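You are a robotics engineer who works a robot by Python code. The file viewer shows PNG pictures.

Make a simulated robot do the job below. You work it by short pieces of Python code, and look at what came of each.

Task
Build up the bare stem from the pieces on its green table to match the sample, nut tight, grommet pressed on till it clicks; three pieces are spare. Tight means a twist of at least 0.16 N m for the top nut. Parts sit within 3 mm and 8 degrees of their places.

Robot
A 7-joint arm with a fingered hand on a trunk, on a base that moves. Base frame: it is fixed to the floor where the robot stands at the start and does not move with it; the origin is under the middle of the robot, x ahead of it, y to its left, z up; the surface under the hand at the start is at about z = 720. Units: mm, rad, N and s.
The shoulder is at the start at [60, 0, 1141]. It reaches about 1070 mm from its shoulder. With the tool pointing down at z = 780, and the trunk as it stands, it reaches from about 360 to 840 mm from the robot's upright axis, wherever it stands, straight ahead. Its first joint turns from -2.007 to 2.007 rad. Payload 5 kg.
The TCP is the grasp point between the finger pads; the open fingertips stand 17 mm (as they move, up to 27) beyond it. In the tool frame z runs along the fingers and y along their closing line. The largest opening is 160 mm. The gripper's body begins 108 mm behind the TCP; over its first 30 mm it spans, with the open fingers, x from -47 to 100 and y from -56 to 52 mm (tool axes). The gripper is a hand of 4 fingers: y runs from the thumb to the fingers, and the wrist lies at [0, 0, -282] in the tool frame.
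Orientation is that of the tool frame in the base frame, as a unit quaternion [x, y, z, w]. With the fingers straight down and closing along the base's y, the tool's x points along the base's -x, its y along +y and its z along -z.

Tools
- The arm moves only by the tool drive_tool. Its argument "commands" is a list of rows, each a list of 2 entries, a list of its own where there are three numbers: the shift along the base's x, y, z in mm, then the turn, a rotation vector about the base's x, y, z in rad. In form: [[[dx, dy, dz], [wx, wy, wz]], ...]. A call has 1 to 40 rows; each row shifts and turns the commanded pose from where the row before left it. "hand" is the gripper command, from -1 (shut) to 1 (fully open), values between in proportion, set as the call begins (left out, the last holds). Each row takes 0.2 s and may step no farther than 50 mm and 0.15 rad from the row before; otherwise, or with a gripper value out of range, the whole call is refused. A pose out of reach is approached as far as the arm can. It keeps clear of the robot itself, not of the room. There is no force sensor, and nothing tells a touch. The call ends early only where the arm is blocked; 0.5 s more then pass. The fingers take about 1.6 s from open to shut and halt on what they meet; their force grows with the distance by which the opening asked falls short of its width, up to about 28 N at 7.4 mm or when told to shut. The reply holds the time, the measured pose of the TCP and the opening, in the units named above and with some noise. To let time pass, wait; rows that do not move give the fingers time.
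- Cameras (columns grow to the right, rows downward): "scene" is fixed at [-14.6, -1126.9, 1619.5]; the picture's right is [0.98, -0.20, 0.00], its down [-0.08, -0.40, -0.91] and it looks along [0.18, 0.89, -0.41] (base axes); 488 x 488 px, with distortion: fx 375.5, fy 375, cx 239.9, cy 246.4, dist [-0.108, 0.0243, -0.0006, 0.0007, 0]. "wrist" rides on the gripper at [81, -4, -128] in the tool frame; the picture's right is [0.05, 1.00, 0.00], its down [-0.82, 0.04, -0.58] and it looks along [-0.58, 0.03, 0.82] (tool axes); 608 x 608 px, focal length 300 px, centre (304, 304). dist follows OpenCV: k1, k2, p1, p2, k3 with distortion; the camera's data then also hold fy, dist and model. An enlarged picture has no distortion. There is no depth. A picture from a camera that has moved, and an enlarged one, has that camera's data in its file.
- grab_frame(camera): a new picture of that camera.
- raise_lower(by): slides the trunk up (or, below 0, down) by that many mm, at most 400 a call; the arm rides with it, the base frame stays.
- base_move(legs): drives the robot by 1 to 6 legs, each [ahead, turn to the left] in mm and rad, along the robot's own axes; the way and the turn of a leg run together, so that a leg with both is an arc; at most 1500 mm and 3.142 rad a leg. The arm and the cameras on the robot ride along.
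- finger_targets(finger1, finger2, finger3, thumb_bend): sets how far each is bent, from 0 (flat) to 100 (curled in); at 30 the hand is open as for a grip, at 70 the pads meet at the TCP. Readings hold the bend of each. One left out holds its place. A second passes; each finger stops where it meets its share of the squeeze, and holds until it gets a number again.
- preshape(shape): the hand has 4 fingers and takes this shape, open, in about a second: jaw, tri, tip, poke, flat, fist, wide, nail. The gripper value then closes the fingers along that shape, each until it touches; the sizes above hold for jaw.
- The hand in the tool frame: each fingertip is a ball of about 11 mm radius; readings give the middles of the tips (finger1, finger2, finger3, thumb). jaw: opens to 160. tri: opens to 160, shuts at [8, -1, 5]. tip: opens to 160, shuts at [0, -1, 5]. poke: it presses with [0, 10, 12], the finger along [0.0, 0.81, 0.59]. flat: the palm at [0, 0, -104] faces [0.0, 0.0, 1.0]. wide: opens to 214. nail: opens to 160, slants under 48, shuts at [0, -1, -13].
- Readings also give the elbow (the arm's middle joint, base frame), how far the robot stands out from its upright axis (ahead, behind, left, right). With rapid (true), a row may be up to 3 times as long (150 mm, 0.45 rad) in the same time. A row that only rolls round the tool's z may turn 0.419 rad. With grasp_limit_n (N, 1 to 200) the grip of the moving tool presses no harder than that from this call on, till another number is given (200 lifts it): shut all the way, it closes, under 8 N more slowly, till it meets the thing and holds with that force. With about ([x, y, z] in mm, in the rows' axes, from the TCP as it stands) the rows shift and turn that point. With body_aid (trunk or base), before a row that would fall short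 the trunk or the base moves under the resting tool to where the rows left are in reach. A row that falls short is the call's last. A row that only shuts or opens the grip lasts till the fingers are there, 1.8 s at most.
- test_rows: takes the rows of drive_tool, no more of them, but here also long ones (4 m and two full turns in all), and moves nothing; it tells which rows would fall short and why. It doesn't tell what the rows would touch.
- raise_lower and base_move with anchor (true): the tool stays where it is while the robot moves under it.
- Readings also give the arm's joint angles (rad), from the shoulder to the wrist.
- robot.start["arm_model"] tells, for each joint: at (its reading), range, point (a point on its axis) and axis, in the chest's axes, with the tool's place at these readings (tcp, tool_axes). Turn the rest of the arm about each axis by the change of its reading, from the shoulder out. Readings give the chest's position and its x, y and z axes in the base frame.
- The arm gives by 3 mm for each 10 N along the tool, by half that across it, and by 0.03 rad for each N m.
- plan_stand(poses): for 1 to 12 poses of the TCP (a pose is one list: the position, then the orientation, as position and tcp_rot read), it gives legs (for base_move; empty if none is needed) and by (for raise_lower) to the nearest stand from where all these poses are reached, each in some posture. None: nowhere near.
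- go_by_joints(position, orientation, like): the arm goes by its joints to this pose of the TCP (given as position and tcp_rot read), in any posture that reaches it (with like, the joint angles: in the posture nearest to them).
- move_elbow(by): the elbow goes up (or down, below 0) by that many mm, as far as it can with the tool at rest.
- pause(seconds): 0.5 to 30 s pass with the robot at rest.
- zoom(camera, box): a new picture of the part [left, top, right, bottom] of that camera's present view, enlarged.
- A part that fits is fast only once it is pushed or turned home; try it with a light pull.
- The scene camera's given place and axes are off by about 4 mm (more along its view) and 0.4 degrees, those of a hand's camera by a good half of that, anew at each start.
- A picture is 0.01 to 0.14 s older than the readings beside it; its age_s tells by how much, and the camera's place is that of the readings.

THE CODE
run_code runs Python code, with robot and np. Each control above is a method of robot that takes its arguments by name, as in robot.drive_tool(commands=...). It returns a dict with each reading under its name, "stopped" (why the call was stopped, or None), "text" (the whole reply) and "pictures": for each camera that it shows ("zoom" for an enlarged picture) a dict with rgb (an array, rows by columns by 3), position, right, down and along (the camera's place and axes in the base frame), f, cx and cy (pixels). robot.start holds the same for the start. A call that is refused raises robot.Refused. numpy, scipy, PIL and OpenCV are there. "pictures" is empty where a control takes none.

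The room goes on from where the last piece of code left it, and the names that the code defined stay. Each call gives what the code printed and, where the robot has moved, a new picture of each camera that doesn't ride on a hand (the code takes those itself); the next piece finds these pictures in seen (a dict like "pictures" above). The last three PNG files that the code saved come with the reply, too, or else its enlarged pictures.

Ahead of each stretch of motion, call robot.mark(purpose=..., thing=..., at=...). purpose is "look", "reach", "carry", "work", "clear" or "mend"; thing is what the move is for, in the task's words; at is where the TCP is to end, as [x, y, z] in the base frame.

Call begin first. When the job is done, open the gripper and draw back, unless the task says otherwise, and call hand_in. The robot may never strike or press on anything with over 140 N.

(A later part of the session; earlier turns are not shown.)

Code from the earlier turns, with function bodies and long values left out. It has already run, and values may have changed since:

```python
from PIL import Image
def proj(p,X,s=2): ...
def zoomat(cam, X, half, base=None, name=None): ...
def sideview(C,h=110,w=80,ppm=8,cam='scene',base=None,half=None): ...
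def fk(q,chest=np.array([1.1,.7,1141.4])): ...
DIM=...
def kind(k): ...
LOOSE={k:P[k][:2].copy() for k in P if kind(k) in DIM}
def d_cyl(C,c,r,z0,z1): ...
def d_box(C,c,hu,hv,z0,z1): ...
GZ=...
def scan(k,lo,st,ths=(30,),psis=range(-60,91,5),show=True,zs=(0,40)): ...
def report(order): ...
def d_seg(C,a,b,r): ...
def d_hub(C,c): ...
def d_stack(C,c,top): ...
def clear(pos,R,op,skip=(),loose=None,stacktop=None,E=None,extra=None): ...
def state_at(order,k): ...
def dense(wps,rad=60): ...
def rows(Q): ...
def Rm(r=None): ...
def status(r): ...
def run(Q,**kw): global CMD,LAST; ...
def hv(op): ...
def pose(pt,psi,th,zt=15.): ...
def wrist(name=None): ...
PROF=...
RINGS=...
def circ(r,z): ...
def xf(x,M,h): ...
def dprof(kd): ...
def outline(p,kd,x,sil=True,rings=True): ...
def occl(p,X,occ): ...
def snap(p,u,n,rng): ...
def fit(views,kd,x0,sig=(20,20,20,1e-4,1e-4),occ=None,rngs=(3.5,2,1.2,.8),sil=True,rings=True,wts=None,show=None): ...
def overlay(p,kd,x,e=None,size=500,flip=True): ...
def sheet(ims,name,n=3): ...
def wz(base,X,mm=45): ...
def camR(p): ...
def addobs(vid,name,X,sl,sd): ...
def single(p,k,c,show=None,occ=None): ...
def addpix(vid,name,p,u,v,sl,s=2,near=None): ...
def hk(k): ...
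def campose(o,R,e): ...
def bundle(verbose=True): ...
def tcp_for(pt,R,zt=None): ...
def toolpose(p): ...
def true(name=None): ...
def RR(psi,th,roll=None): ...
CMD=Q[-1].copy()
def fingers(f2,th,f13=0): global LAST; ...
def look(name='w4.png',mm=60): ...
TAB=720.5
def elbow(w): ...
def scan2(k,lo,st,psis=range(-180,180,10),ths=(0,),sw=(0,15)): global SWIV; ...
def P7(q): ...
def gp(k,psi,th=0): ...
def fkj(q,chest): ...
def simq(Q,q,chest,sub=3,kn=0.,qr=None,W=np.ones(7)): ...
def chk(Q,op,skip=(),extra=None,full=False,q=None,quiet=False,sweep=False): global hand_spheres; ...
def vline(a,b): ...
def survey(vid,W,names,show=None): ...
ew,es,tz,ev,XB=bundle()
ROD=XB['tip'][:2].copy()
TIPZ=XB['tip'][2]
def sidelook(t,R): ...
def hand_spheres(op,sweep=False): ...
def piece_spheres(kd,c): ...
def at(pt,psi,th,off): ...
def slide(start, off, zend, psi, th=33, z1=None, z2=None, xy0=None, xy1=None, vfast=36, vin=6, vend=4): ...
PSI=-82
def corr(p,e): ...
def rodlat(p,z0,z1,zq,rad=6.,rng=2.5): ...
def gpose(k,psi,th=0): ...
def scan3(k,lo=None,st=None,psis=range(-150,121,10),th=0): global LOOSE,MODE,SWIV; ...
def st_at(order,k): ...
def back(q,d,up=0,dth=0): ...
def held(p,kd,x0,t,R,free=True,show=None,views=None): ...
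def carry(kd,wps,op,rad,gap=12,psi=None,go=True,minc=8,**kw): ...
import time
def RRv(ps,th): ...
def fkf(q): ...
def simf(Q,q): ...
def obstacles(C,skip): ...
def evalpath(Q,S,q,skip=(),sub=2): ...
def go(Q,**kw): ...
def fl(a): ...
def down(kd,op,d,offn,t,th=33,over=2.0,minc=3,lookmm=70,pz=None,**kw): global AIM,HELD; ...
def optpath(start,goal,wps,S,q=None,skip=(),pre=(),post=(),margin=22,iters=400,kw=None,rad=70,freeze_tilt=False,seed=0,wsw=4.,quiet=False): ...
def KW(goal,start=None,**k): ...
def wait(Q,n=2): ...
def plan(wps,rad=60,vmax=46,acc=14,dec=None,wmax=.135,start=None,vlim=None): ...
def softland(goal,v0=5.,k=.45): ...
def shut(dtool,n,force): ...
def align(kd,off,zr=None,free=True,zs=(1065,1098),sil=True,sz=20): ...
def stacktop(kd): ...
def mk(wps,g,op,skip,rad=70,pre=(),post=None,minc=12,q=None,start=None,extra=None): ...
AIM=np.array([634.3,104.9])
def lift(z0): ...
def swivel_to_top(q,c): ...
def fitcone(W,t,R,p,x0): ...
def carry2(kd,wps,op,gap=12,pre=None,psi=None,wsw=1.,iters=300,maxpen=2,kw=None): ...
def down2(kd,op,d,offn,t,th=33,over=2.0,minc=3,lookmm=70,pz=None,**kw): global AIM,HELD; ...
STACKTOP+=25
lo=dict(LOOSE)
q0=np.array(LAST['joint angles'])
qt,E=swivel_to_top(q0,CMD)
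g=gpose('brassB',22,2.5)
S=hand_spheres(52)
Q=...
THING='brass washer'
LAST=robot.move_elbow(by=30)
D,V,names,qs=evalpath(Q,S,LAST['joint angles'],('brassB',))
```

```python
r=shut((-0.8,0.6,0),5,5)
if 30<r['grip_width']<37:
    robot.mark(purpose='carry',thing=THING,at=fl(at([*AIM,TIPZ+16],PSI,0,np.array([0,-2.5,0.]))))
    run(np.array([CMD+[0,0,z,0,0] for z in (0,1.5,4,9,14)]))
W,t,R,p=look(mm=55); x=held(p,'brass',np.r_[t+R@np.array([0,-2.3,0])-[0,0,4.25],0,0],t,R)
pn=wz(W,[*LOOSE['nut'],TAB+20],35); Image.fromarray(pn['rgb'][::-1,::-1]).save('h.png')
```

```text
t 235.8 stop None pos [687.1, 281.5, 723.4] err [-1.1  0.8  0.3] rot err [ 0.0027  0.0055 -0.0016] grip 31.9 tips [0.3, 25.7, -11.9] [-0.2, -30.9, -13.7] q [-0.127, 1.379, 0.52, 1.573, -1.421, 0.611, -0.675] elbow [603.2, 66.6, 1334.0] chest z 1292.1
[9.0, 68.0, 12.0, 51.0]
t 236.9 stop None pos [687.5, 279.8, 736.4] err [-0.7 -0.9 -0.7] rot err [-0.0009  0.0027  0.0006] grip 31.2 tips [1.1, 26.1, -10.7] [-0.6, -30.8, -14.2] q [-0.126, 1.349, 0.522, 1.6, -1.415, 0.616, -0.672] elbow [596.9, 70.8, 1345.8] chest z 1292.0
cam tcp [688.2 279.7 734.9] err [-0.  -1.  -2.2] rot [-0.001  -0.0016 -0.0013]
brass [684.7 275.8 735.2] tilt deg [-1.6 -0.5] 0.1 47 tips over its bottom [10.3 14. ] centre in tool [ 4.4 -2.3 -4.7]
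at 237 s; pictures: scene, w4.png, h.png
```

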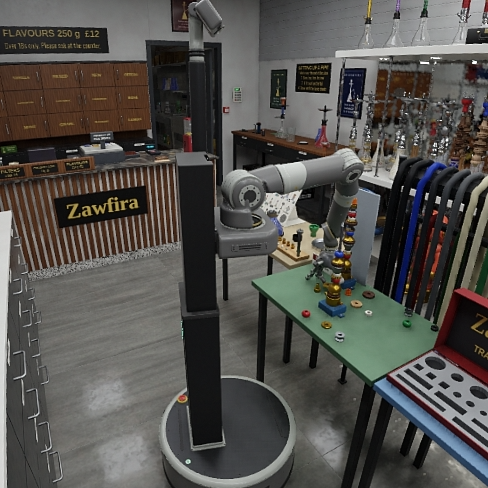

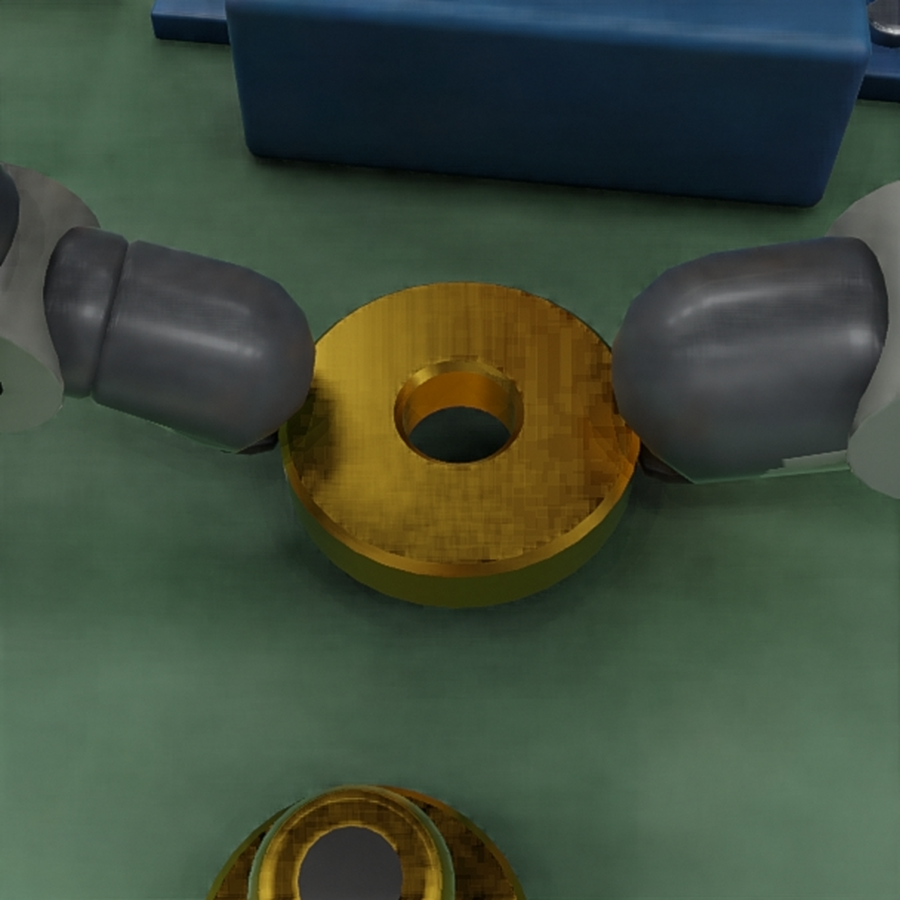

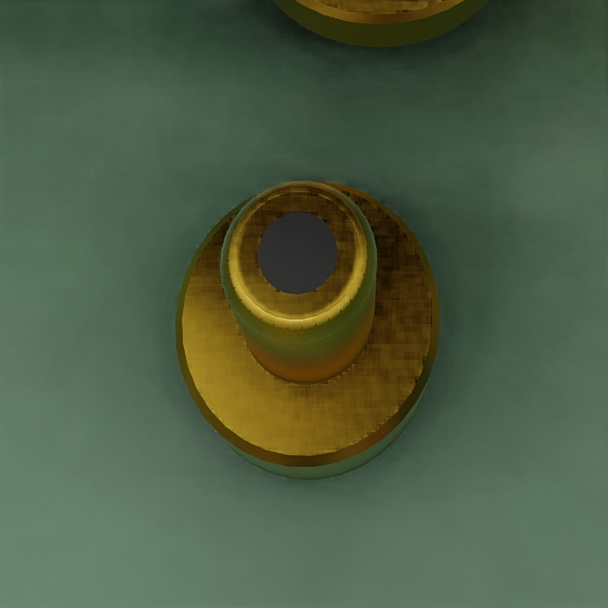

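```python
LOOSE.pop('brassB')
tp=[t+R@np.array(a) for a in LAST['fingertips']]; occ=np.array([[*tp[1],12.5],[*tp[3],14.5]])
x,e,n=fit([p],'brass',np.r_[t+R@np.array([1.3,-2.3,-.3])-[0,0,4.25],0,0],sig=(20,20,.03,.2,.2),occ=occ,rngs=(3,2,1.2,.8),sil=False); off=R.T@(x[:3]+[0,0,4.25]-t); print(np.round(off,1),np.round(np.degrees(x[3:]),1),e,n)
HELD=off.copy()
top=at([*AIM,TIPZ+4.25+12],PSI,0,HELD)
S=np.vstack([hand_spheres(33),piece_spheres('brass',HELD)])
Q,c,pen=optpath(CMD,top,[[660,250,930,10,2],[640,170,1150,-45,0]],S,pre=[CMD+[-3,-1,55,0,0]],post=[top+[0,0,14,0,0]],kw=dict(vmax=42,acc=9,dec=7),freeze_tilt=True,wsw=3.)
if pen<2:
    robot.mark(purpose='carry',thing=THING,at=fl(top)); go(Q)
    d,offn,t,x=align('brass',HELD,sil=False,sz=.03,zr=(1008,1062))
```

```text
[ 0.8 -2.1 -0.3] [-2.1 -0.4] 0.06 51
cost 18.6 pen 0.5 rows 22 its 399 wps [[646, 248, 955, 0, 2], [634, 163, 1128, -48, 0]]
 clr 15samp 15samp 16samp 17samp 21samp 30samp 41samp 36stac 22stac 27stac 24rod 21rod 24rod 26rod 26rod 22rod 17rod 16rod 18rod 19rod 19rod 16rod 13rod
 margins [1.43 0.6  1.64 0.44 1.45 1.86 2.32] q end [ 0.51  0.3   0.85  2.13 -0.56  0.98  0.12]
t 241.7 stop None pos [637.3, 103.7, 1136.2] err [ 0.8 -0.7  0.2] rot err [ 0.0052  0.006  -0.0024] grip 31.3 tips [1.1, 26.1, -10.7] [-0.6, -30.8, -14.2] q [0.506, 0.295, 0.833, 2.126, -0.548, 0.977, 0.103] elbow [354.6, -41.3, 1656.4] chest z 1290.4
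cam tcp [ 635.8  103.8 1137.3] err [-0.7 -0.7  1.3] rot [ 0.002   0.0056 -0.0021]
wrist fit [ 633.4  104.7 1133.3] tilt [0.8 0.3] 0.17 42 centre in tool [ 1.3 -2.3 -0.3]
rod lat wrist 2.74 0.04 -0.0 40 scene 0.16 0.06 -0.2 40 | scene fit [ 633.8  104.4 1133.1] 0.29 37
piece-rod lateral: wrist -0.67 scene -2.2 => offset [-0.25  3.89] plain [-2.32  1.18] gap over tip 13.3
at 242 s; pictures: scene, fit.png
```

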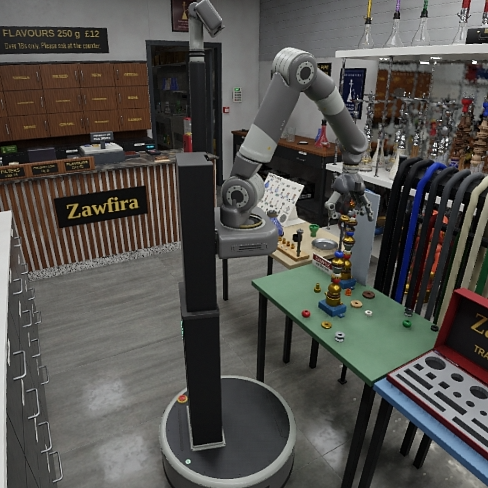

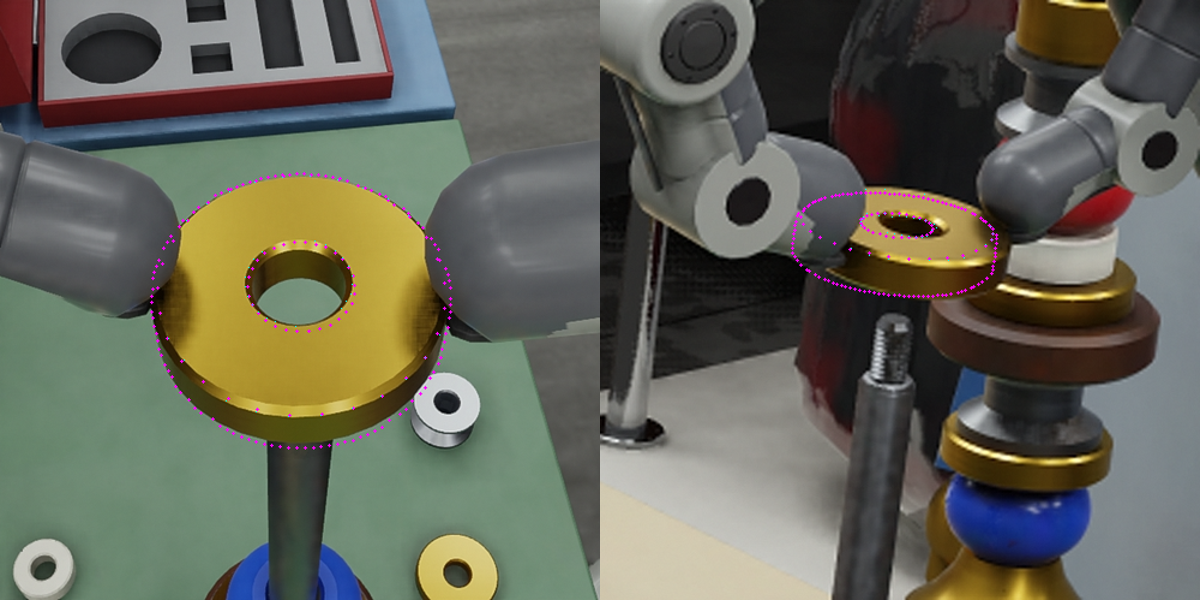

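```python
print(PROF['brass'],RINGS['brass'])
W,t,R=true(); c=t+R@HELD; p=wz(W,c,40); ps=corr(zoomat('scene',[*ROD,1124],11),es)
tp=[t+R@np.array(a) for a in LAST['fingertips']]; occ=np.array([[*tp[1],12.5],[*tp[3],14.5]])
res=[]
for dz in (0,1.5,3):
  for tx in (-.08,0,.08):
    for sil in (True,):
        x0=np.r_[t+R@np.array([.8-.6*dz,-2.2,dz])-[0,0,4.25],tx,0]
        x,e,n=fit([p],'brass',x0,sig=(20,20,20,.2,.2),occ=occ,rngs=(1.5,1,.6),sil=sil); res.append((e,x)); print(dz,tx,np.round(R.T@(x[:3]+[0,0,4.25]-t),1),np.round(np.degrees(x[3:]),1),e,n)
x=min(res,key=lambda a:a[0])[1]; show=[]
x,e,n=fit([p],'brass',x,sig=(20,20,20,.2,.2),occ=occ,rngs=(.6,),show=show)
xs,e2,n2=fit([ps],'brass',x+[2,0,0,0,0],sig=(3,3,3,.1,.1),occ=occ,rngs=(2,1.2,.8),show=show); print(np.round(x[:3],1),np.round(xs[:3],1),np.round(np.degrees(xs[3:]),1),e2,n2)
sheet([np.array(Image.fromarray(a).resize((700,700))) for a in show],'fit.png',2)
```

```text
[(20, 0), (21, 1), (21, 7.5), (20, 8.5)] [(7.5, 8.5), (20, 8.5)]
cam tcp [ 635.8  103.8 1137.3] err [-0.7 -0.7  1.3] rot [ 0.002   0.0056 -0.0021]
0 -0.08 [ 0.9 -2.1 -0.5] [3.8 2.8] 0.06 133
0 0 [ 0.9 -2.1 -0.5] [3.9 2.8] 0.06 133
0 0.08 [ 1.  -2.1 -0.6] [4.  2.8] 0.06 133
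1.5 -0.08 [ 0.9 -2.1 -0.5] [3.8 2.8] 0.06 133
1.5 0 [ 1.  -2.1 -0.6] [3.9 2.8] 0.06 133
1.5 0.08 [ 1.  -2.1 -0.7] [4.  2.8] 0.06 133
3 -0.08 [ 0.9 -2.1 -0.4] [3.8 2.8] 0.06 133
3 0 [ 0.9 -2.1 -0.5] [3.9 2.8] 0.06 133
3 0.08 [ 1.  -2.1 -0.6] [4.  2.8] 0.06 133
[ 633.7  104.5 1133.7] [ 636.8  103.7 1133.4] [4.5 2.2] 0.11 114
at 242 s; pictures: fit.png
```

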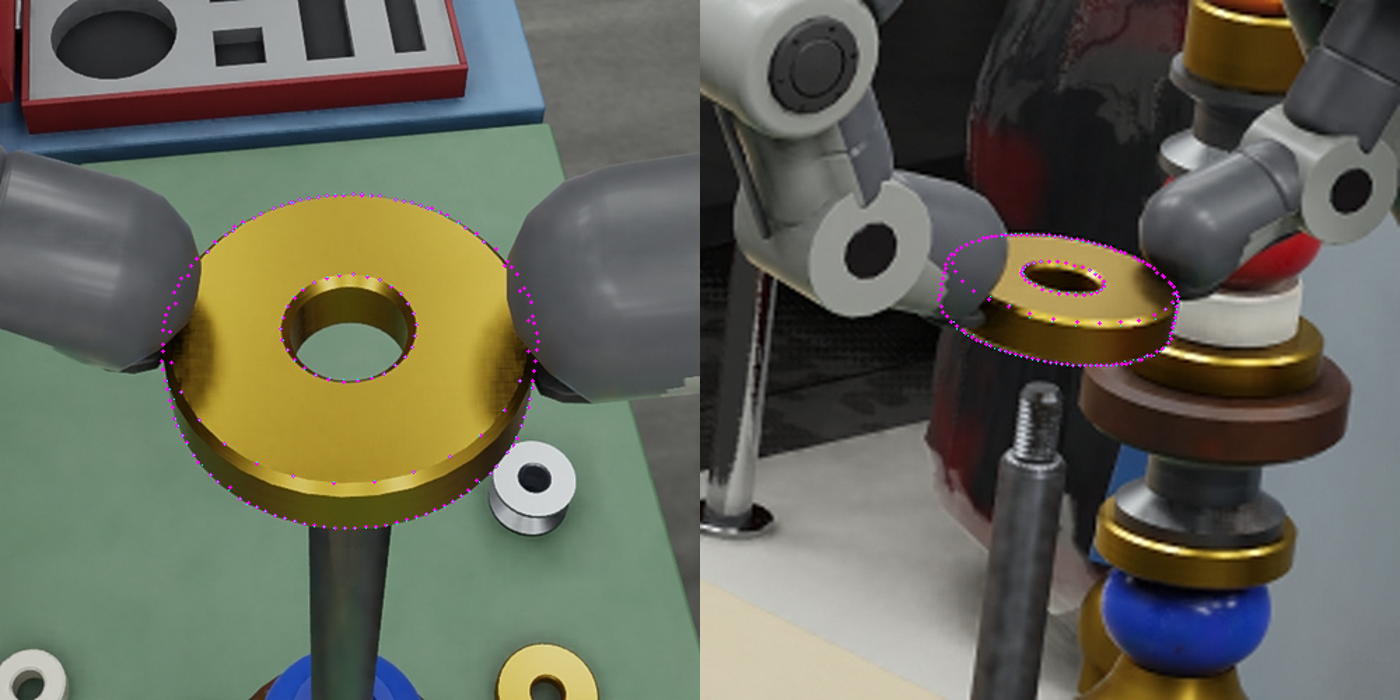

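```python
x=down2('brass',33,np.array([0.7,0.4]),np.array([0.9,-2.1,-0.5]),t,over=1.8)
```

```text
aim [633.55 104.5 ] pivot over bottom 4.2
rows 21 min clearance (10.1, 'rod/0') at row 6 | limit margins [1.45 0.61 1.73 0.4  1.56 1.61 2.12] min|q6| 0.86 max dq 0.15 q end [-0.21  0.7   0.42  2.05 -1.3   1.2   0.88]
t 245.7 stop None pos [637.1, 101.9, 1009.1] err [ 1.2 -1.9  0.7] rot err [-0.0035  0.0009 -0.0012] grip 31.3 tips [1.1, 26.1, -10.7] [-0.6, -30.8, -14.2] q [-0.209, 0.682, 0.426, 2.049, -1.292, 1.213, 0.867] elbow [479.9, 70.8, 1569.6] chest z 1290.1
t 246.4 stop None pos [634.8, 102.7, 1002.7] err [-1.1 -1.1  0.8] rot err [-0.0034  0.0001 -0.0039] grip 31.3 tips [1.1, 26.1, -10.7] [-0.6, -30.8, -14.2] q [-0.215, 0.695, 0.421, 2.051, -1.299, 1.204, 0.885] elbow [484.7, 73.9, 1563.0] chest z 1290.1
[17.0, 67.0, 22.0, 51.0]
cam tcp [ 636.3  103.  1003.3] err [ 0.4 -0.9  1.4] rot [-0.0048 -0.0052 -0.0033]
brass [634.  104.  998.1] tilt deg [-3.6  0.1] 0.05 48 tips over its bottom [13.7 17.3] centre in tool [ 1.7 -2.1  0.1]
seat expected 995.8000000000001
at 246 s; pictures: scene, w4.png, h.png
```

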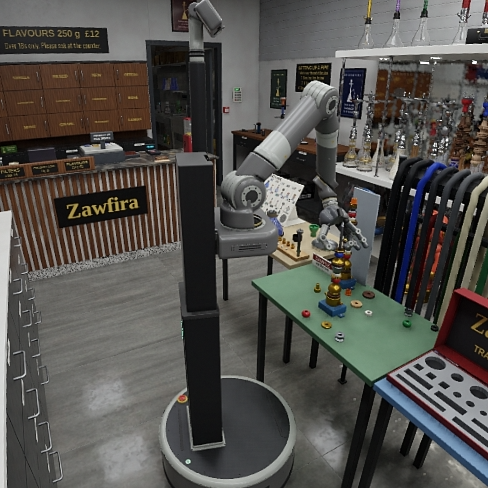

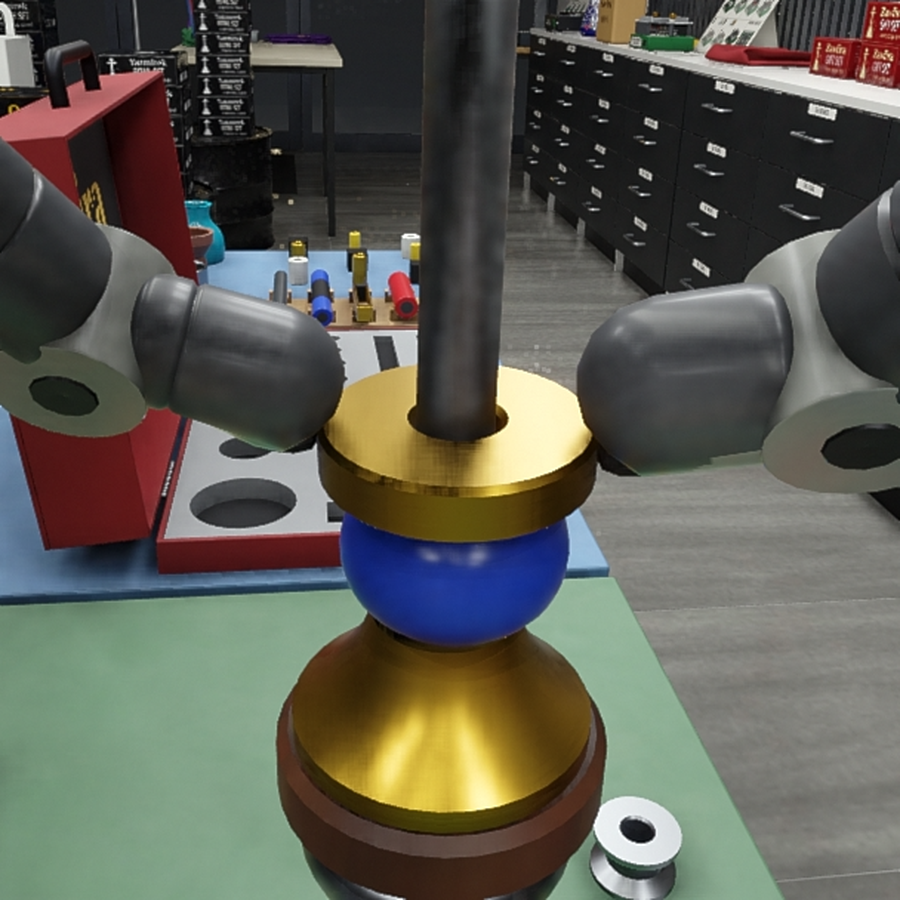

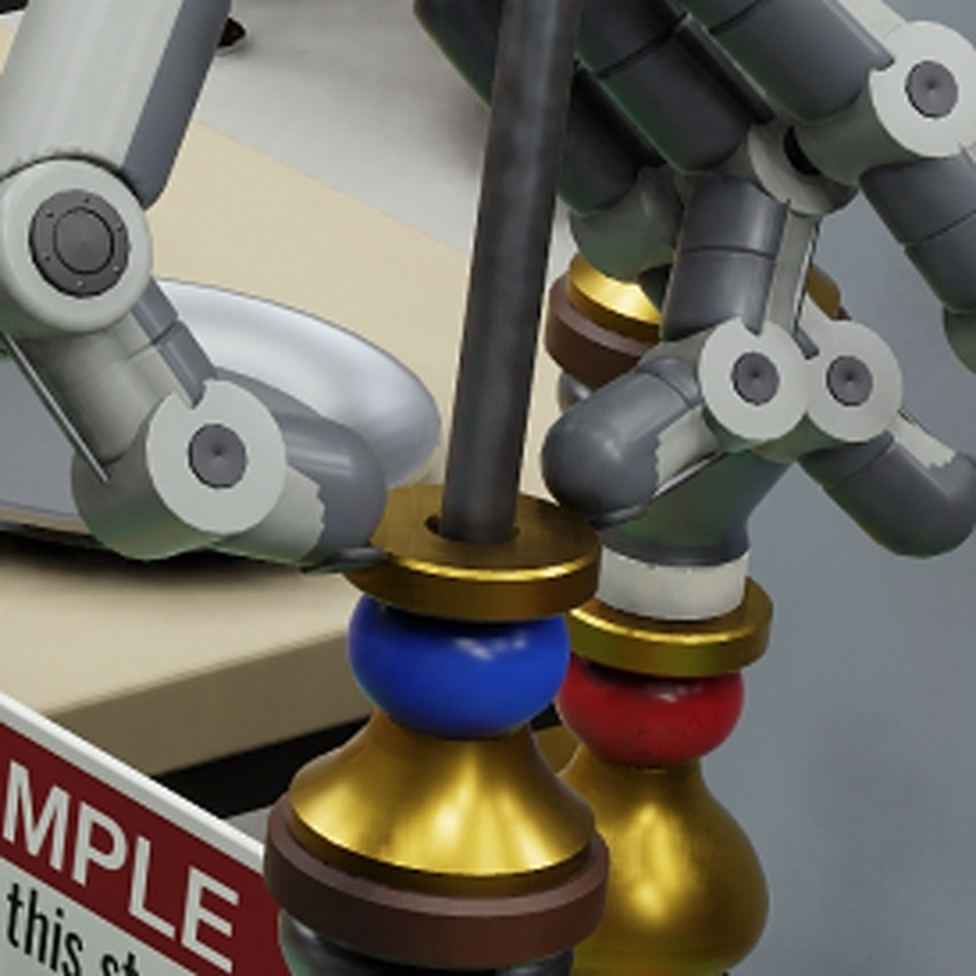

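```python
robot.mark(purpose='clear',thing=THING,at=fl(CMD))
LAST=robot.preshape(shape='tip'); MODE='tip'; status(LAST); STACKTOP+=8.5
stacktop('brass'); scan3('spool1')
GZ['spool']=12.7
g=gpose('spool1',-80); S=hand_spheres(60)
Q,c,pen=optpath(CMD,g,[[637,112,1070,-83,30],[630,30,1075,-84,0],[590,-70,900,-80,0]],S,skip=('spool1',),post=[g+[0,0,60,0,0]],kw=KW(g),iters=400)
for op,n in ((160,4),(120,6),(90,8)):
    D,V,names,qs=evalpath(Q[:n+1],hand_spheres(op),LAST['joint angles'],()); print(op,' '.join('%d%s'%(V[:,i].min(),names[V[:,i].argmin()][:4]) for i in range(0,len(D),2)))
if pen<2:
    THING='steel spool'; robot.mark(purpose='reach',thing=THING,at=fl(g))
    go(Q,hand=hv(52))
    W,t,R,p=look(mm=55); show=[]; x=held(p,'spool',np.r_[LOOSE['spool1'],TAB,0,0],t,R,free=False,show=show)
    Image.fromarray(show[0]).resize((700,700)).save('fit.png')
```

```text
t 247.3 stop None pos [635.2, 103.0, 1001.5] err [-0.7 -0.8 -0.4] rot err [-0.0035  0.0009 -0.0012] grip 158.6 tips [0.0, 85.1, 8.7] [0.1, -89.9, 5.0] q [-0.215, 0.698, 0.419, 2.049, -1.3, 1.203, 0.887] elbow [487.0, 70.9, 1563.7] chest z 1290.1
stack top by scene 1005.4 expected 1004.3 0.16 152
spool1 -150:22brass -140:27brass -130:32brass -120:38brass -110:44brass -100:50brass -90:57brass -80:63brass -70:55lug/4 -60:38lug/4 -50:23lug/4 -40:16lug/1 -30:4brass 50:3brass 60:18brass 70:34brass 80:48brass 90:58brass 100:63brass 110:57brass 120:51brass
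cost 16.3 pen 0.0 rows 19 its 399 wps [[640, 109, 1070, -81, 31], [628, 57, 1069, -81, -2], [587, -57, 906, -80, 0]]
 clr 1stac 1stac 5stac 21rod 24rod 24rod 26rod 28rod 28rod 24rod 44rod 58stac 59stac 70stac 78stac 77bras 70bras 66bras 65bras 65bras
 margins [1.41 0.71 1.89 0.24 1.56 1.65 2.12] q end [ 0.1   1.15 -0.13  2.09 -0.87 -0.18  0.63]
160 19rod 19rod 21rod 28rod 32rod
120 19rod 19rod 21rod 28rod 32rod 33rod 33rod
90 16stac 16stac 18stac 28rod 32rod 33rod 33rod 28rod 28rod
t 251.8 stop None pos [580.8, -89.3, 738.5] err [-1.7 -0.   0.1] rot err [ 0.0015 -0.0013 -0.0032] grip 52.3 tips [0.0, 36.2, 6.3] [0.0, -38.9, 3.6] q [0.091, 1.152, -0.143, 2.091, -0.894, -0.19, 0.661] elbow [587.9, -37.5, 1411.1] chest z 1289.6
cam tcp [581.8 -90.4 738.6] err [-0.7 -1.1  0.2] rot [ 0.0002 -0.0003 -0.004 ]
spool [581.1 -90.2 719.7] tilt deg [ 0. -0.] 0.04 135 tips over its bottom [12.6 15.3] centre in tool [ 0.3 -0.7  7.9]
at 252 s; pictures: scene, w4.png, fit.png
```

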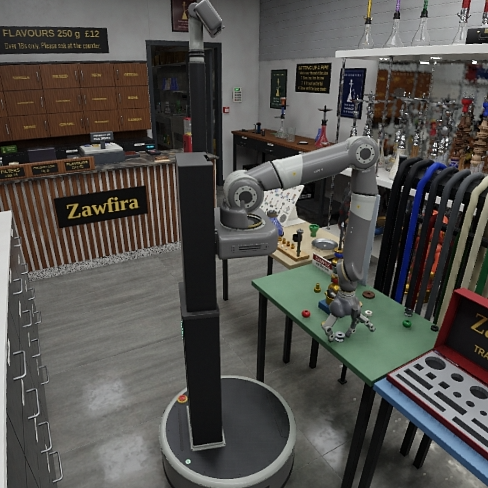

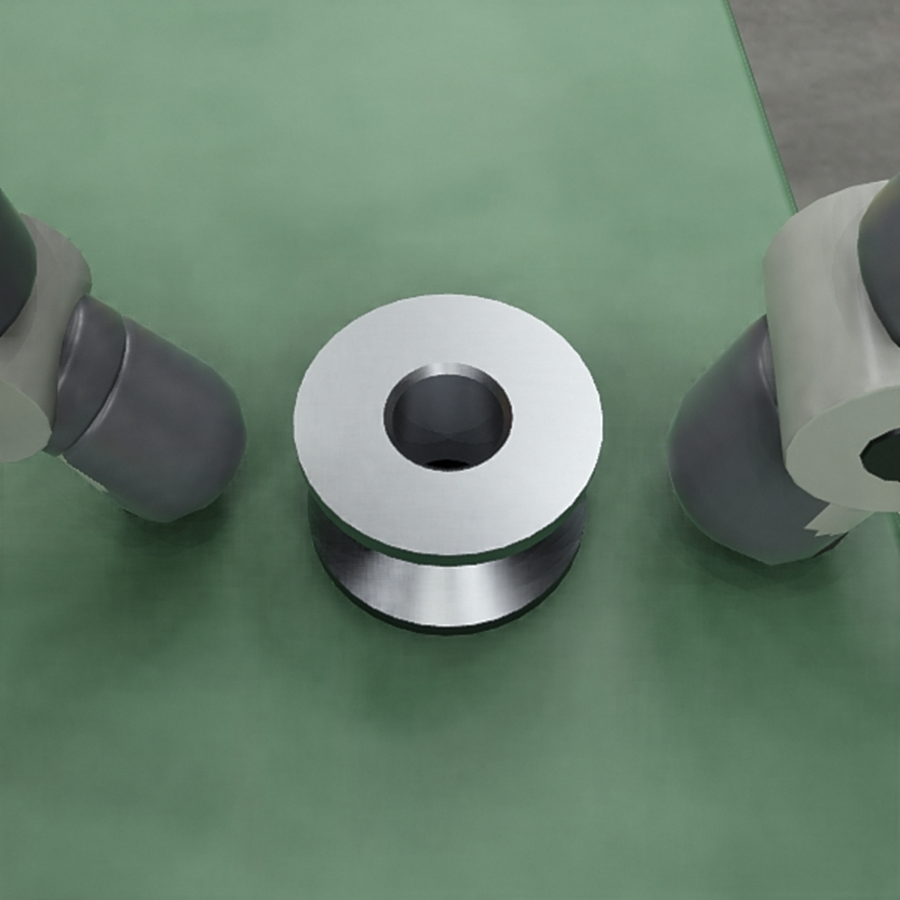

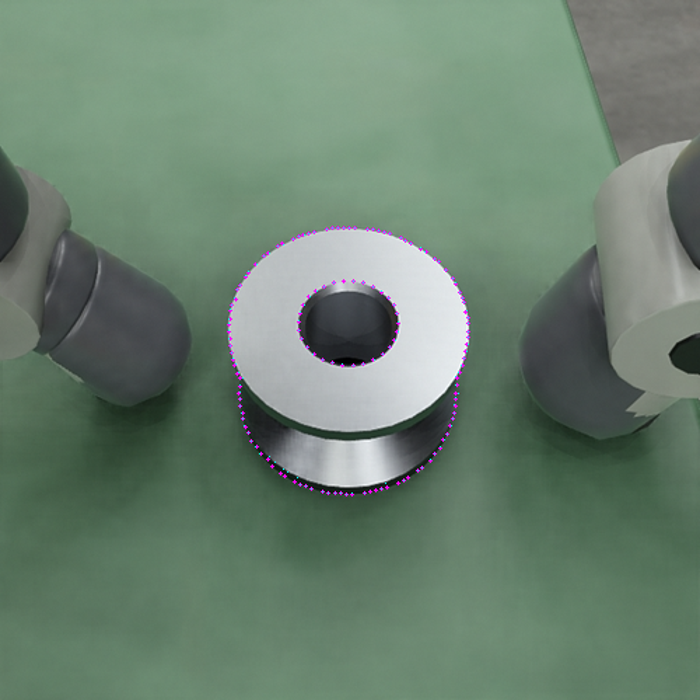

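```python
r=shut((0.3,0.2,0.6),4,8)
if 22<r['grip_width']<36:
    robot.mark(purpose='carry',thing=THING,at=fl(at([*AIM,TIPZ+23],PSI,0,np.array([0,-1,5.]))))
    run(np.array([CMD+[0,0,z,0,0] for z in (0,2,6,12)]))
W,t,R,p=look(mm=55); show=[]; x=held(p,'spool',np.r_[t+R@np.array([0,-1,5.5])-[0,0,11],0,0],t,R,show=show)
Image.fromarray(show[0]).resize((700,700)).save('fit.png'); zoomat('scene',[*LOOSE['spool1'],TAB+22],12,name='h.png')
```

```text
t 253.1 stop None pos [581.0, -90.4, 738.3] err [-1.7 -1.4  0.5] rot err [-0.0005  0.0056 -0.0032] grip 31.8 tips [-0.2, 25.6, 6.3] [-0.1, -28.8, 3.6] q [0.096, 1.152, -0.136, 2.089, -0.902, -0.176, 0.661] elbow [589.0, -41.6, 1413.5] chest z 1289.6
[1.0, 63.0, 2.0, 62.0]
t 254.2 stop None pos [582.8, -90.6, 749.8] err [ 0.1 -1.6 -0. ] rot err [ 0.0013  0.0015 -0.0032] grip 25.8 tips [-0.3, 20.7, 4.4] [0.1, -24.1, 3.9] q [0.112, 1.121, -0.122, 2.105, -0.92, -0.157, 0.656] elbow [583.7, -44.1, 1425.0] chest z 1289.6
cam tcp [582.9 -90.2 749. ] err [ 0.3 -1.2 -0.8] rot [-0.0002  0.0004 -0.0044]
spool [582.8 -91.9 730.9] tilt deg [-3.1  2.1] 0.12 99 tips over its bottom [13.7 14.2] centre in tool [-1.7 -0.4  7.1]
at 254 s; pictures: scene, w4.png, fit.png, h.png
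```

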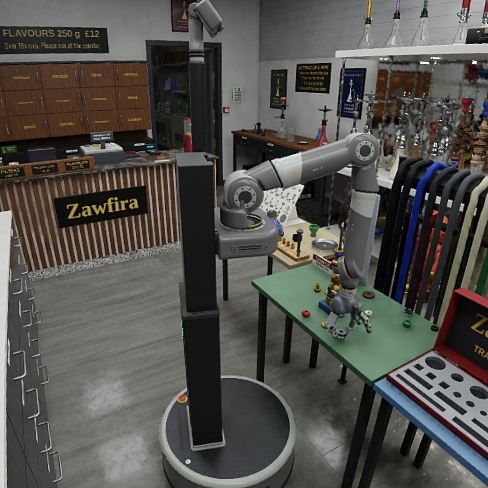

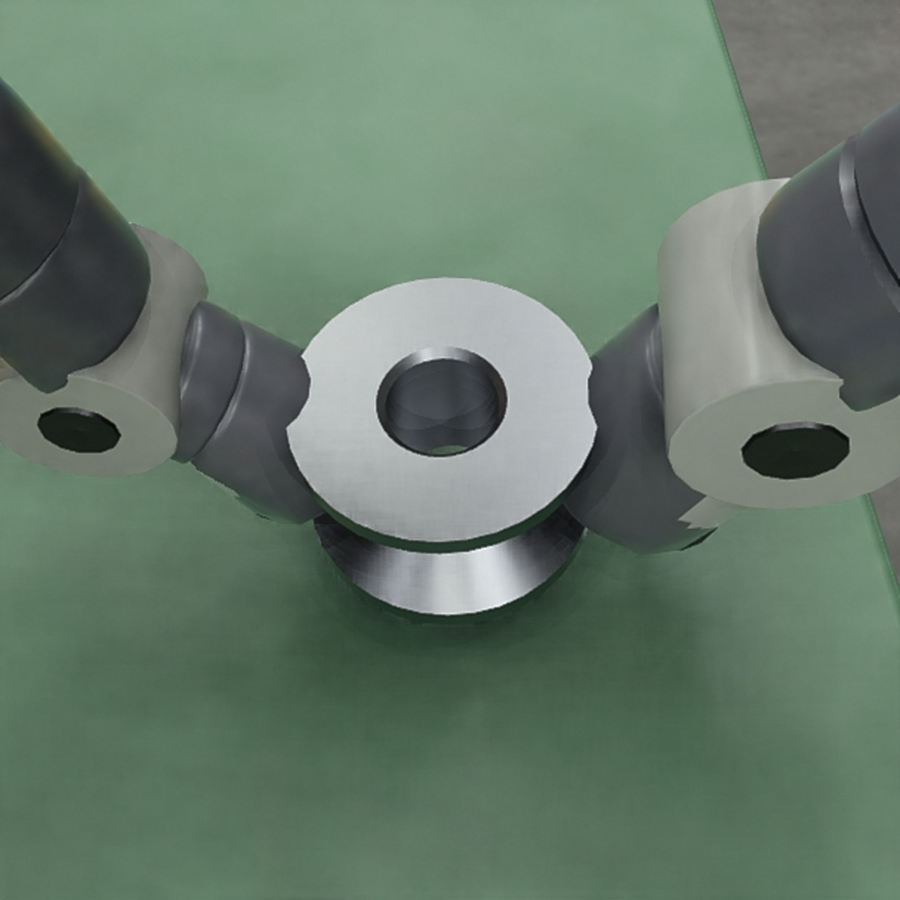

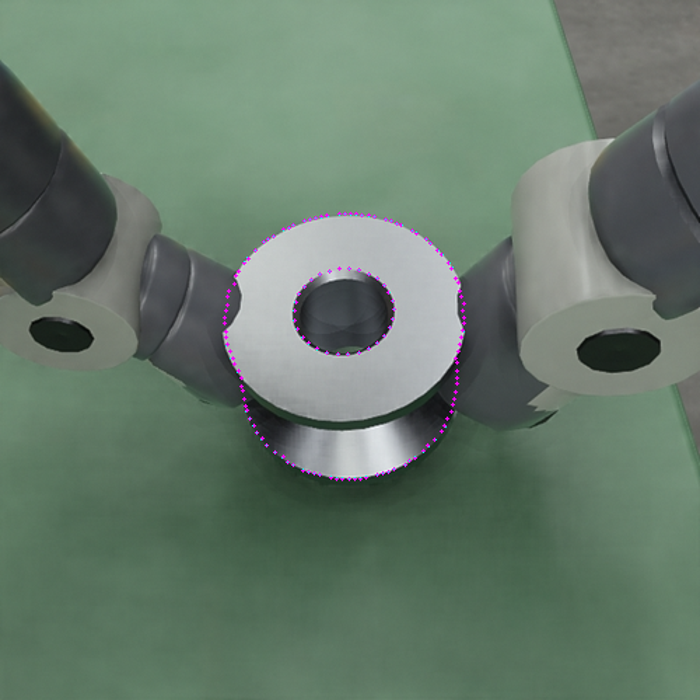

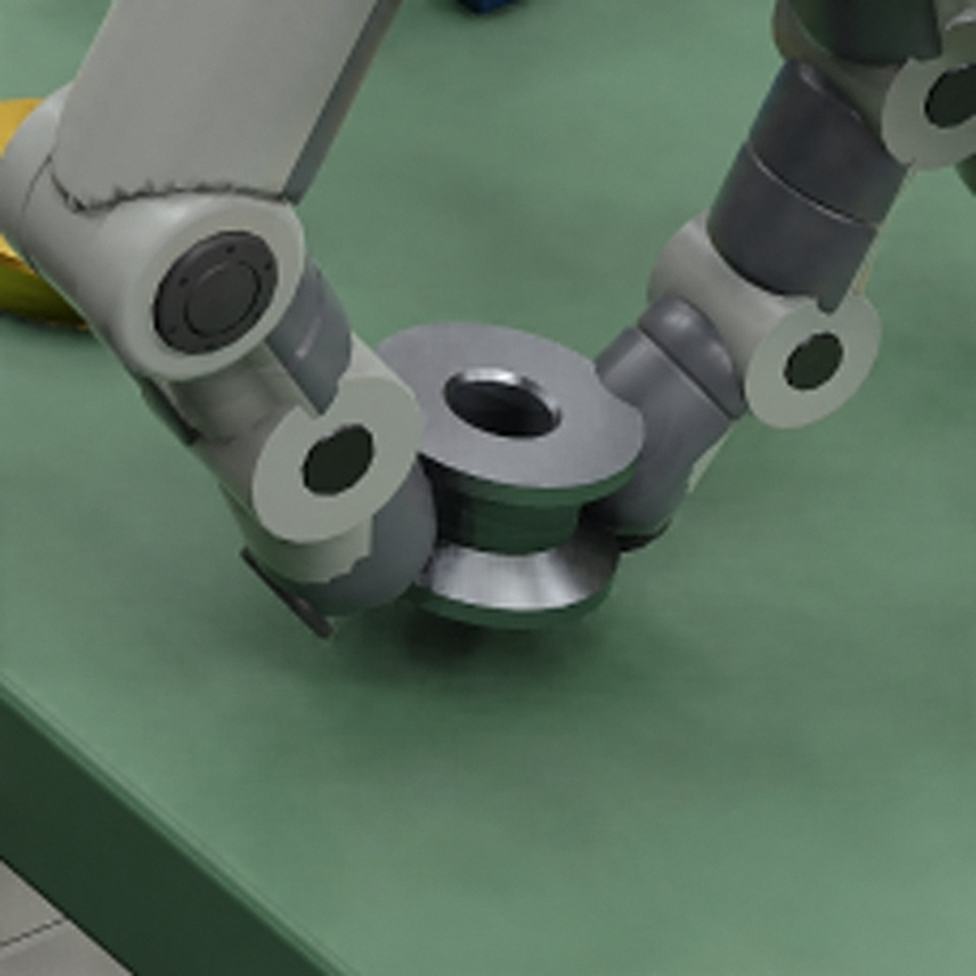

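```python
LOOSE.pop('spool1'); off0=R.T@(x[:3]+[0,0,11]-t); time.sleep(1.)
W,t,R,p=look(mm=55); x=held(p,'spool',x,t,R); off=R.T@(x[:3]+[0,0,11]-t)
if np.abs(off-off0).max()<.5:
    HELD=np.array([-1.2,-0.6,6.8])
    if carry2('spool',[[600,-40,950,-80,0],[625,60,1150,-82,0]],27,wsw=2.):
        d,offn,t,x=align('spool',HELD,zr=(1015,1065))
```

```text
cam tcp [582.9 -90.2 749. ] err [ 0.3 -1.2 -0.8] rot [-0.0002  0.0004 -0.0044]
spool [582.7 -91.9 730.9] tilt deg [-3.2  2.2] 0.12 99 tips over its bottom [13.7 14.2] centre in tool [-1.7 -0.4  7.1]
cost 14.9 pen 0.0 rows 17 its 299 wps [[599, -32, 952, -80, 0], [625, 48, 1130, -81, 0]]
 clr 52bras 53bras 58bras 68bras 73stac 60stac 51stac 55rod 41rod 32rod 43rod 51rod 37rod 19rod 13rod 17rod 14rod 11rod
 margins [1.26 0.57 1.63 0.24 1.81 1.83 2.35] q end [ 0.58  0.28  0.93  2.12 -0.57  1.02  0.11]
t 258.1 stop None pos [633.3, 104.4, 1149.1] err [-1.4 -1.8 -0.7] rot err [0.0028 0.0002 0.002 ] grip 25.7 tips [-0.3, 20.7, 4.4] [0.1, -24.1, 3.9] q [0.574, 0.276, 0.911, 2.126, -0.552, 1.009, 0.096] elbow [345.0, -44.7, 1657.1] chest z 1292.3
[26.0, 66.0, 27.0, 63.0]
cam tcp [ 632.5  105.8 1150.3] err [-2.2 -0.4  0.5] rot [ 0.0035  0.0025 -0.0015]
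wrist fit [ 632.5  103.9 1132.2] tilt [-2.8  2.1] 0.14 100 centre in tool [-1.8 -0.2  7.1]
rod lat wrist 2.65 0.04 0.05 8 scene 0.13 0.07 -0.2 39 | scene fit [ 633.   103.7 1132.4] 0.26 64
piece-rod lateral: wrist 0.88 scene -2.63 => offset [-1.61  2.29] plain [-3.57 -0.18] gap over tip 12.2
at 258 s; pictures: scene, w4.png, fit.png
```

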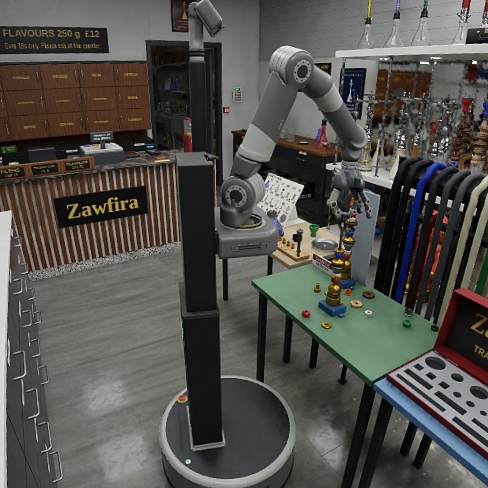

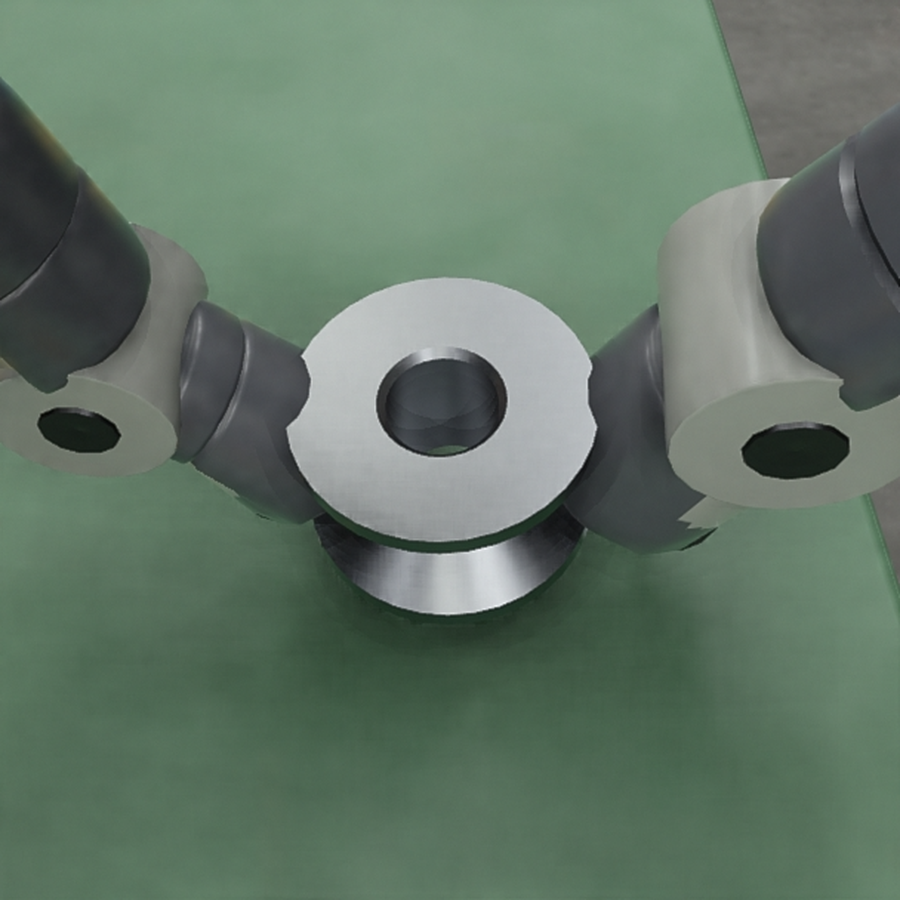

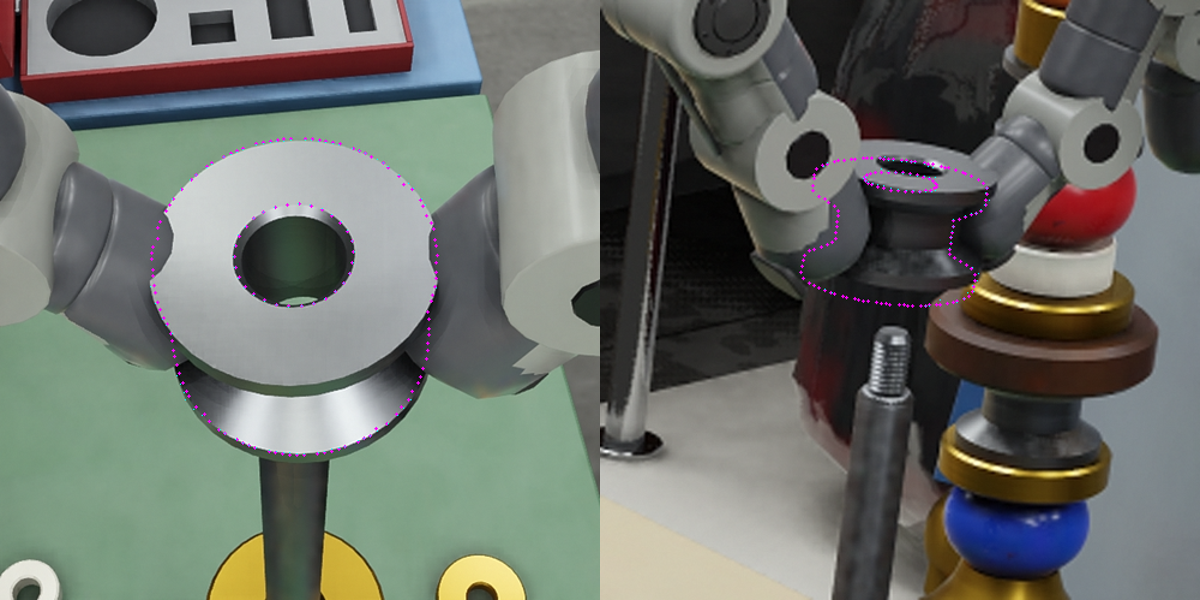

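```python
def refit(kd,off,tilts=((0,0),(.05,0),(-.05,0),(0,.05),(.05,.05)),dzs=(-1.5,0,1.5),zs=(1065,1098),zr=None,rr=6):
    h=DIM[kd][1]; W,t,R=true(); c=t+R@off; p=wz(W,c,DIM[kd][0]*.5+20); ps=corr(zoomat('scene',[*ROD,(TIPZ+c[2])/2-4],12),es)
    tp=[t+R@np.array(a) for a in LAST['fingertips']]; occ=np.array([[*tp[1],13],[*tp[3],15]]); res=[]
    for dz in dzs:
        for tl in tilts:
            x0=np.r_[t+R@(off+np.array([-.6*dz,0,dz]))-[0,0,h/2],tl]
            x,e,n=fit([p],kd,x0,sig=(20,20,20,.2,.2),occ=occ,rngs=(1.5,.8,.5)); res.append((e/np.sqrt(n),e,n,x))
    res.sort(key=lambda a:a[0])
    for _,e,n,x in res[:3]: print('wrist',np.round(R.T@(x[:3]+[0,0,h/2]-t),1),np.round(np.degrees(x[3:]),1),e,n)
    show=[]; x,e,n=fit([p],kd,res[0][3],sig=(20,20,20,.2,.2),occ=occ,rngs=(.5,),show=show); rs=[]
    for dx in (0,1.5,3):
        for dz in (-1.5,0,1.5,3):
            xs,e2,n2=fit([ps],kd,x+[dx,0,dz,0,0],sig=(3,1,3,.03,.03),occ=occ,rngs=(1.5,.8,.5)); rs.append((e2/n2,e2,n2,xs))
    rs.sort(key=lambda a:a[0]); xs,e2,m2=fit([ps],kd,rs[0][3],sig=(3,1,3,.03,.03),occ=occ,rngs=(.6,),show=show)
    bot=xf(x,np.zeros((1,3)),h)[0]; bs=xf(xs,np.zeros((1,3)),h)[0]; n2,o2,s2,w2,k2=rodlat(ps,*zs,TIPZ) if rr==6 else rodlat(ps,*zs,TIPZ,r=rr)
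    print('wrist bottom',np.round(bot,1),'scene bottom',np.round(bs,1),np.round(np.degrees(xs[3:]),1),e2,m2,'| scene lateral to rod',round((bs[:2]-ROD)@n2[:2]-o2,2),'n2',np.round(n2,2),'o2',round(o2,2),k2)
    if zr:
        pr=wz(W,[*ROD,np.mean(zr)],45); n1,o1,s1,w1,k1=rodlat(pr,*zr,TIPZ); print('wrist lateral to rod',round((bot[:2]-ROD)@n1[:2]-o1,2),'n1',np.round(n1,2),'o1',round(o1,2),s1,w1,k1)
    sheet([np.array(Image.fromarray(a).resize((700,700))) for a in show],'fit.png',2)
    return x,xs,R.T@(x[:3]+[0,0,h/2]-t),t
x,xs,offn,t=refit('spool',np.array([-1.2,-0.3,6.5]),zr=(1012,1050))
```

```text
cam tcp [ 632.5  105.8 1150.3] err [-2.2 -0.4  0.5] rot [ 0.0035  0.0025 -0.0015]
wrist [-1.8 -0.2  7.1] [-2.8  2.2] 0.12 100
wrist [-1.8 -0.2  7.1] [-2.8  2.2] 0.12 99
wrist [-1.9 -0.2  7.2] [-2.8  2.3] 0.12 99
wrist bottom [ 632.1  103.4 1132.1] scene bottom [ 634.4  103.7 1135.9] [-0.8  3.1] 0.05 96 | scene lateral to rod -1.37 n2 [ 0.88 -0.47  0.  ] o2 0.16 40
wrist lateral to rod 3.69 n1 [-0.98 -0.22  0.  ] o1 -0.16 0.11 0.35 3
at 258 s; pictures: fit.png
```

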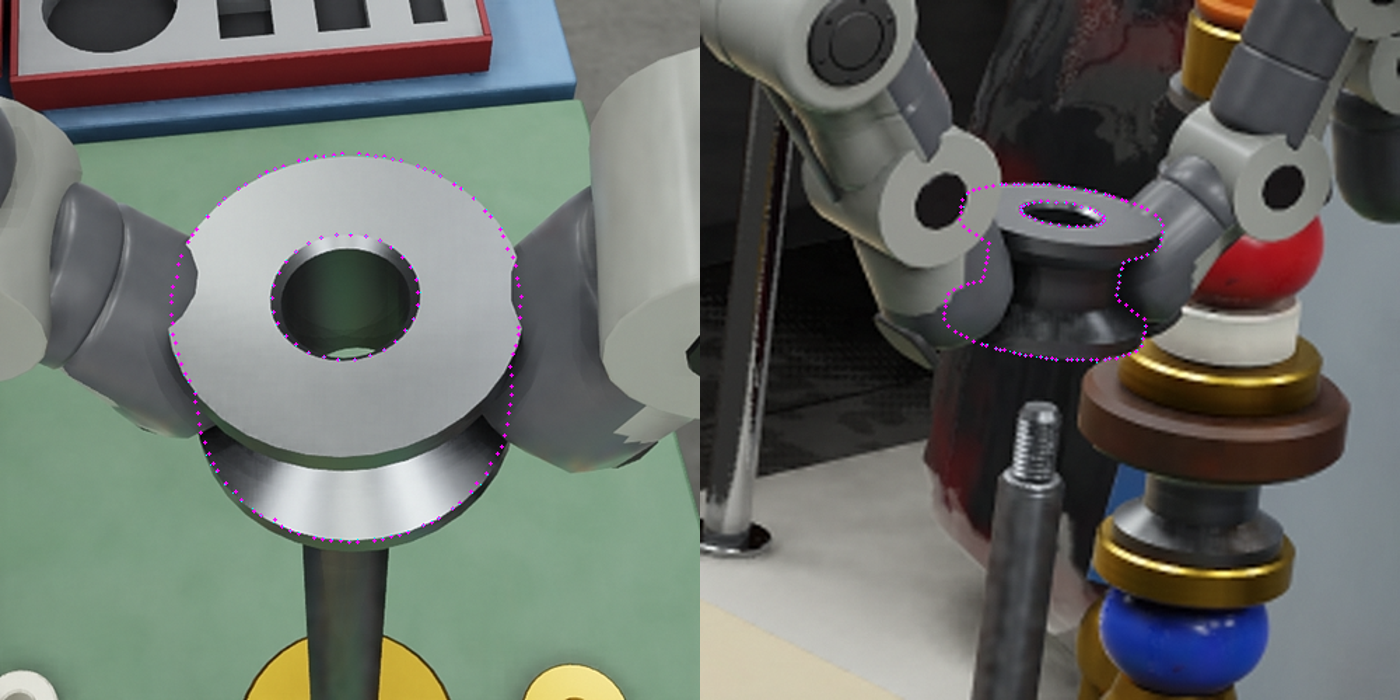

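```python
PROF['spoolw']=[(18,3),(12,6.5),(12,15.5),(18,19),(18,22)]; DIM['spoolw']=(36,22); RINGS['spoolw']=[(7.5,22)]
W,t,R=true(); p=wz(W,t+R@HELD,38); tp=[t+R@np.array(a) for a in LAST['fingertips']]; occ=np.array([[*tp[1],13],[*tp[3],15]]); show=[]
xw,e,n=fit([p],'spoolw',x,sig=(20,20,20,.2,.2),occ=occ,rngs=(1.5,.8,.5),show=show); bot=xf(xw,np.zeros((1,3)),22)[0]; offn=R.T@(xw[:3]+[0,0,11]-t)
print(np.round(bot,1),np.round(np.degrees(xw[3:]),1),e,n,np.round(offn,1))
for zr in ((1012,1035),(1030,1060)):
    pr=wz(W,[*ROD,np.mean(zr)],45); n1,o1,s1,w1,k1=rodlat(pr,*zr,TIPZ,rng=4.); print(zr,round((bot[:2]-ROD)@n1[:2]-o1,2),np.round(n1,2),round(o1,2),s1,w1,k1)
Image.fromarray(show[0]).resize((700,700)).save('fit.png')
```

```text
cam tcp [ 632.5  105.8 1150.3] err [-2.2 -0.4  0.5] rot [ 0.0035  0.0025 -0.0015]
[ 631.4  105.8 1134.7] [-0.7  3.2] 0.02 106 [ 0.2 -0.4  4.6]
(1012, 1035) 0.94 [-0.98 -0.22  0.  ] 2.7 0.04 0.18 38
(1030, 1060) 0.92 [-0.98 -0.22  0.  ] 2.72 0.01 0.15 39
at 258 s; pictures: fit.png
```

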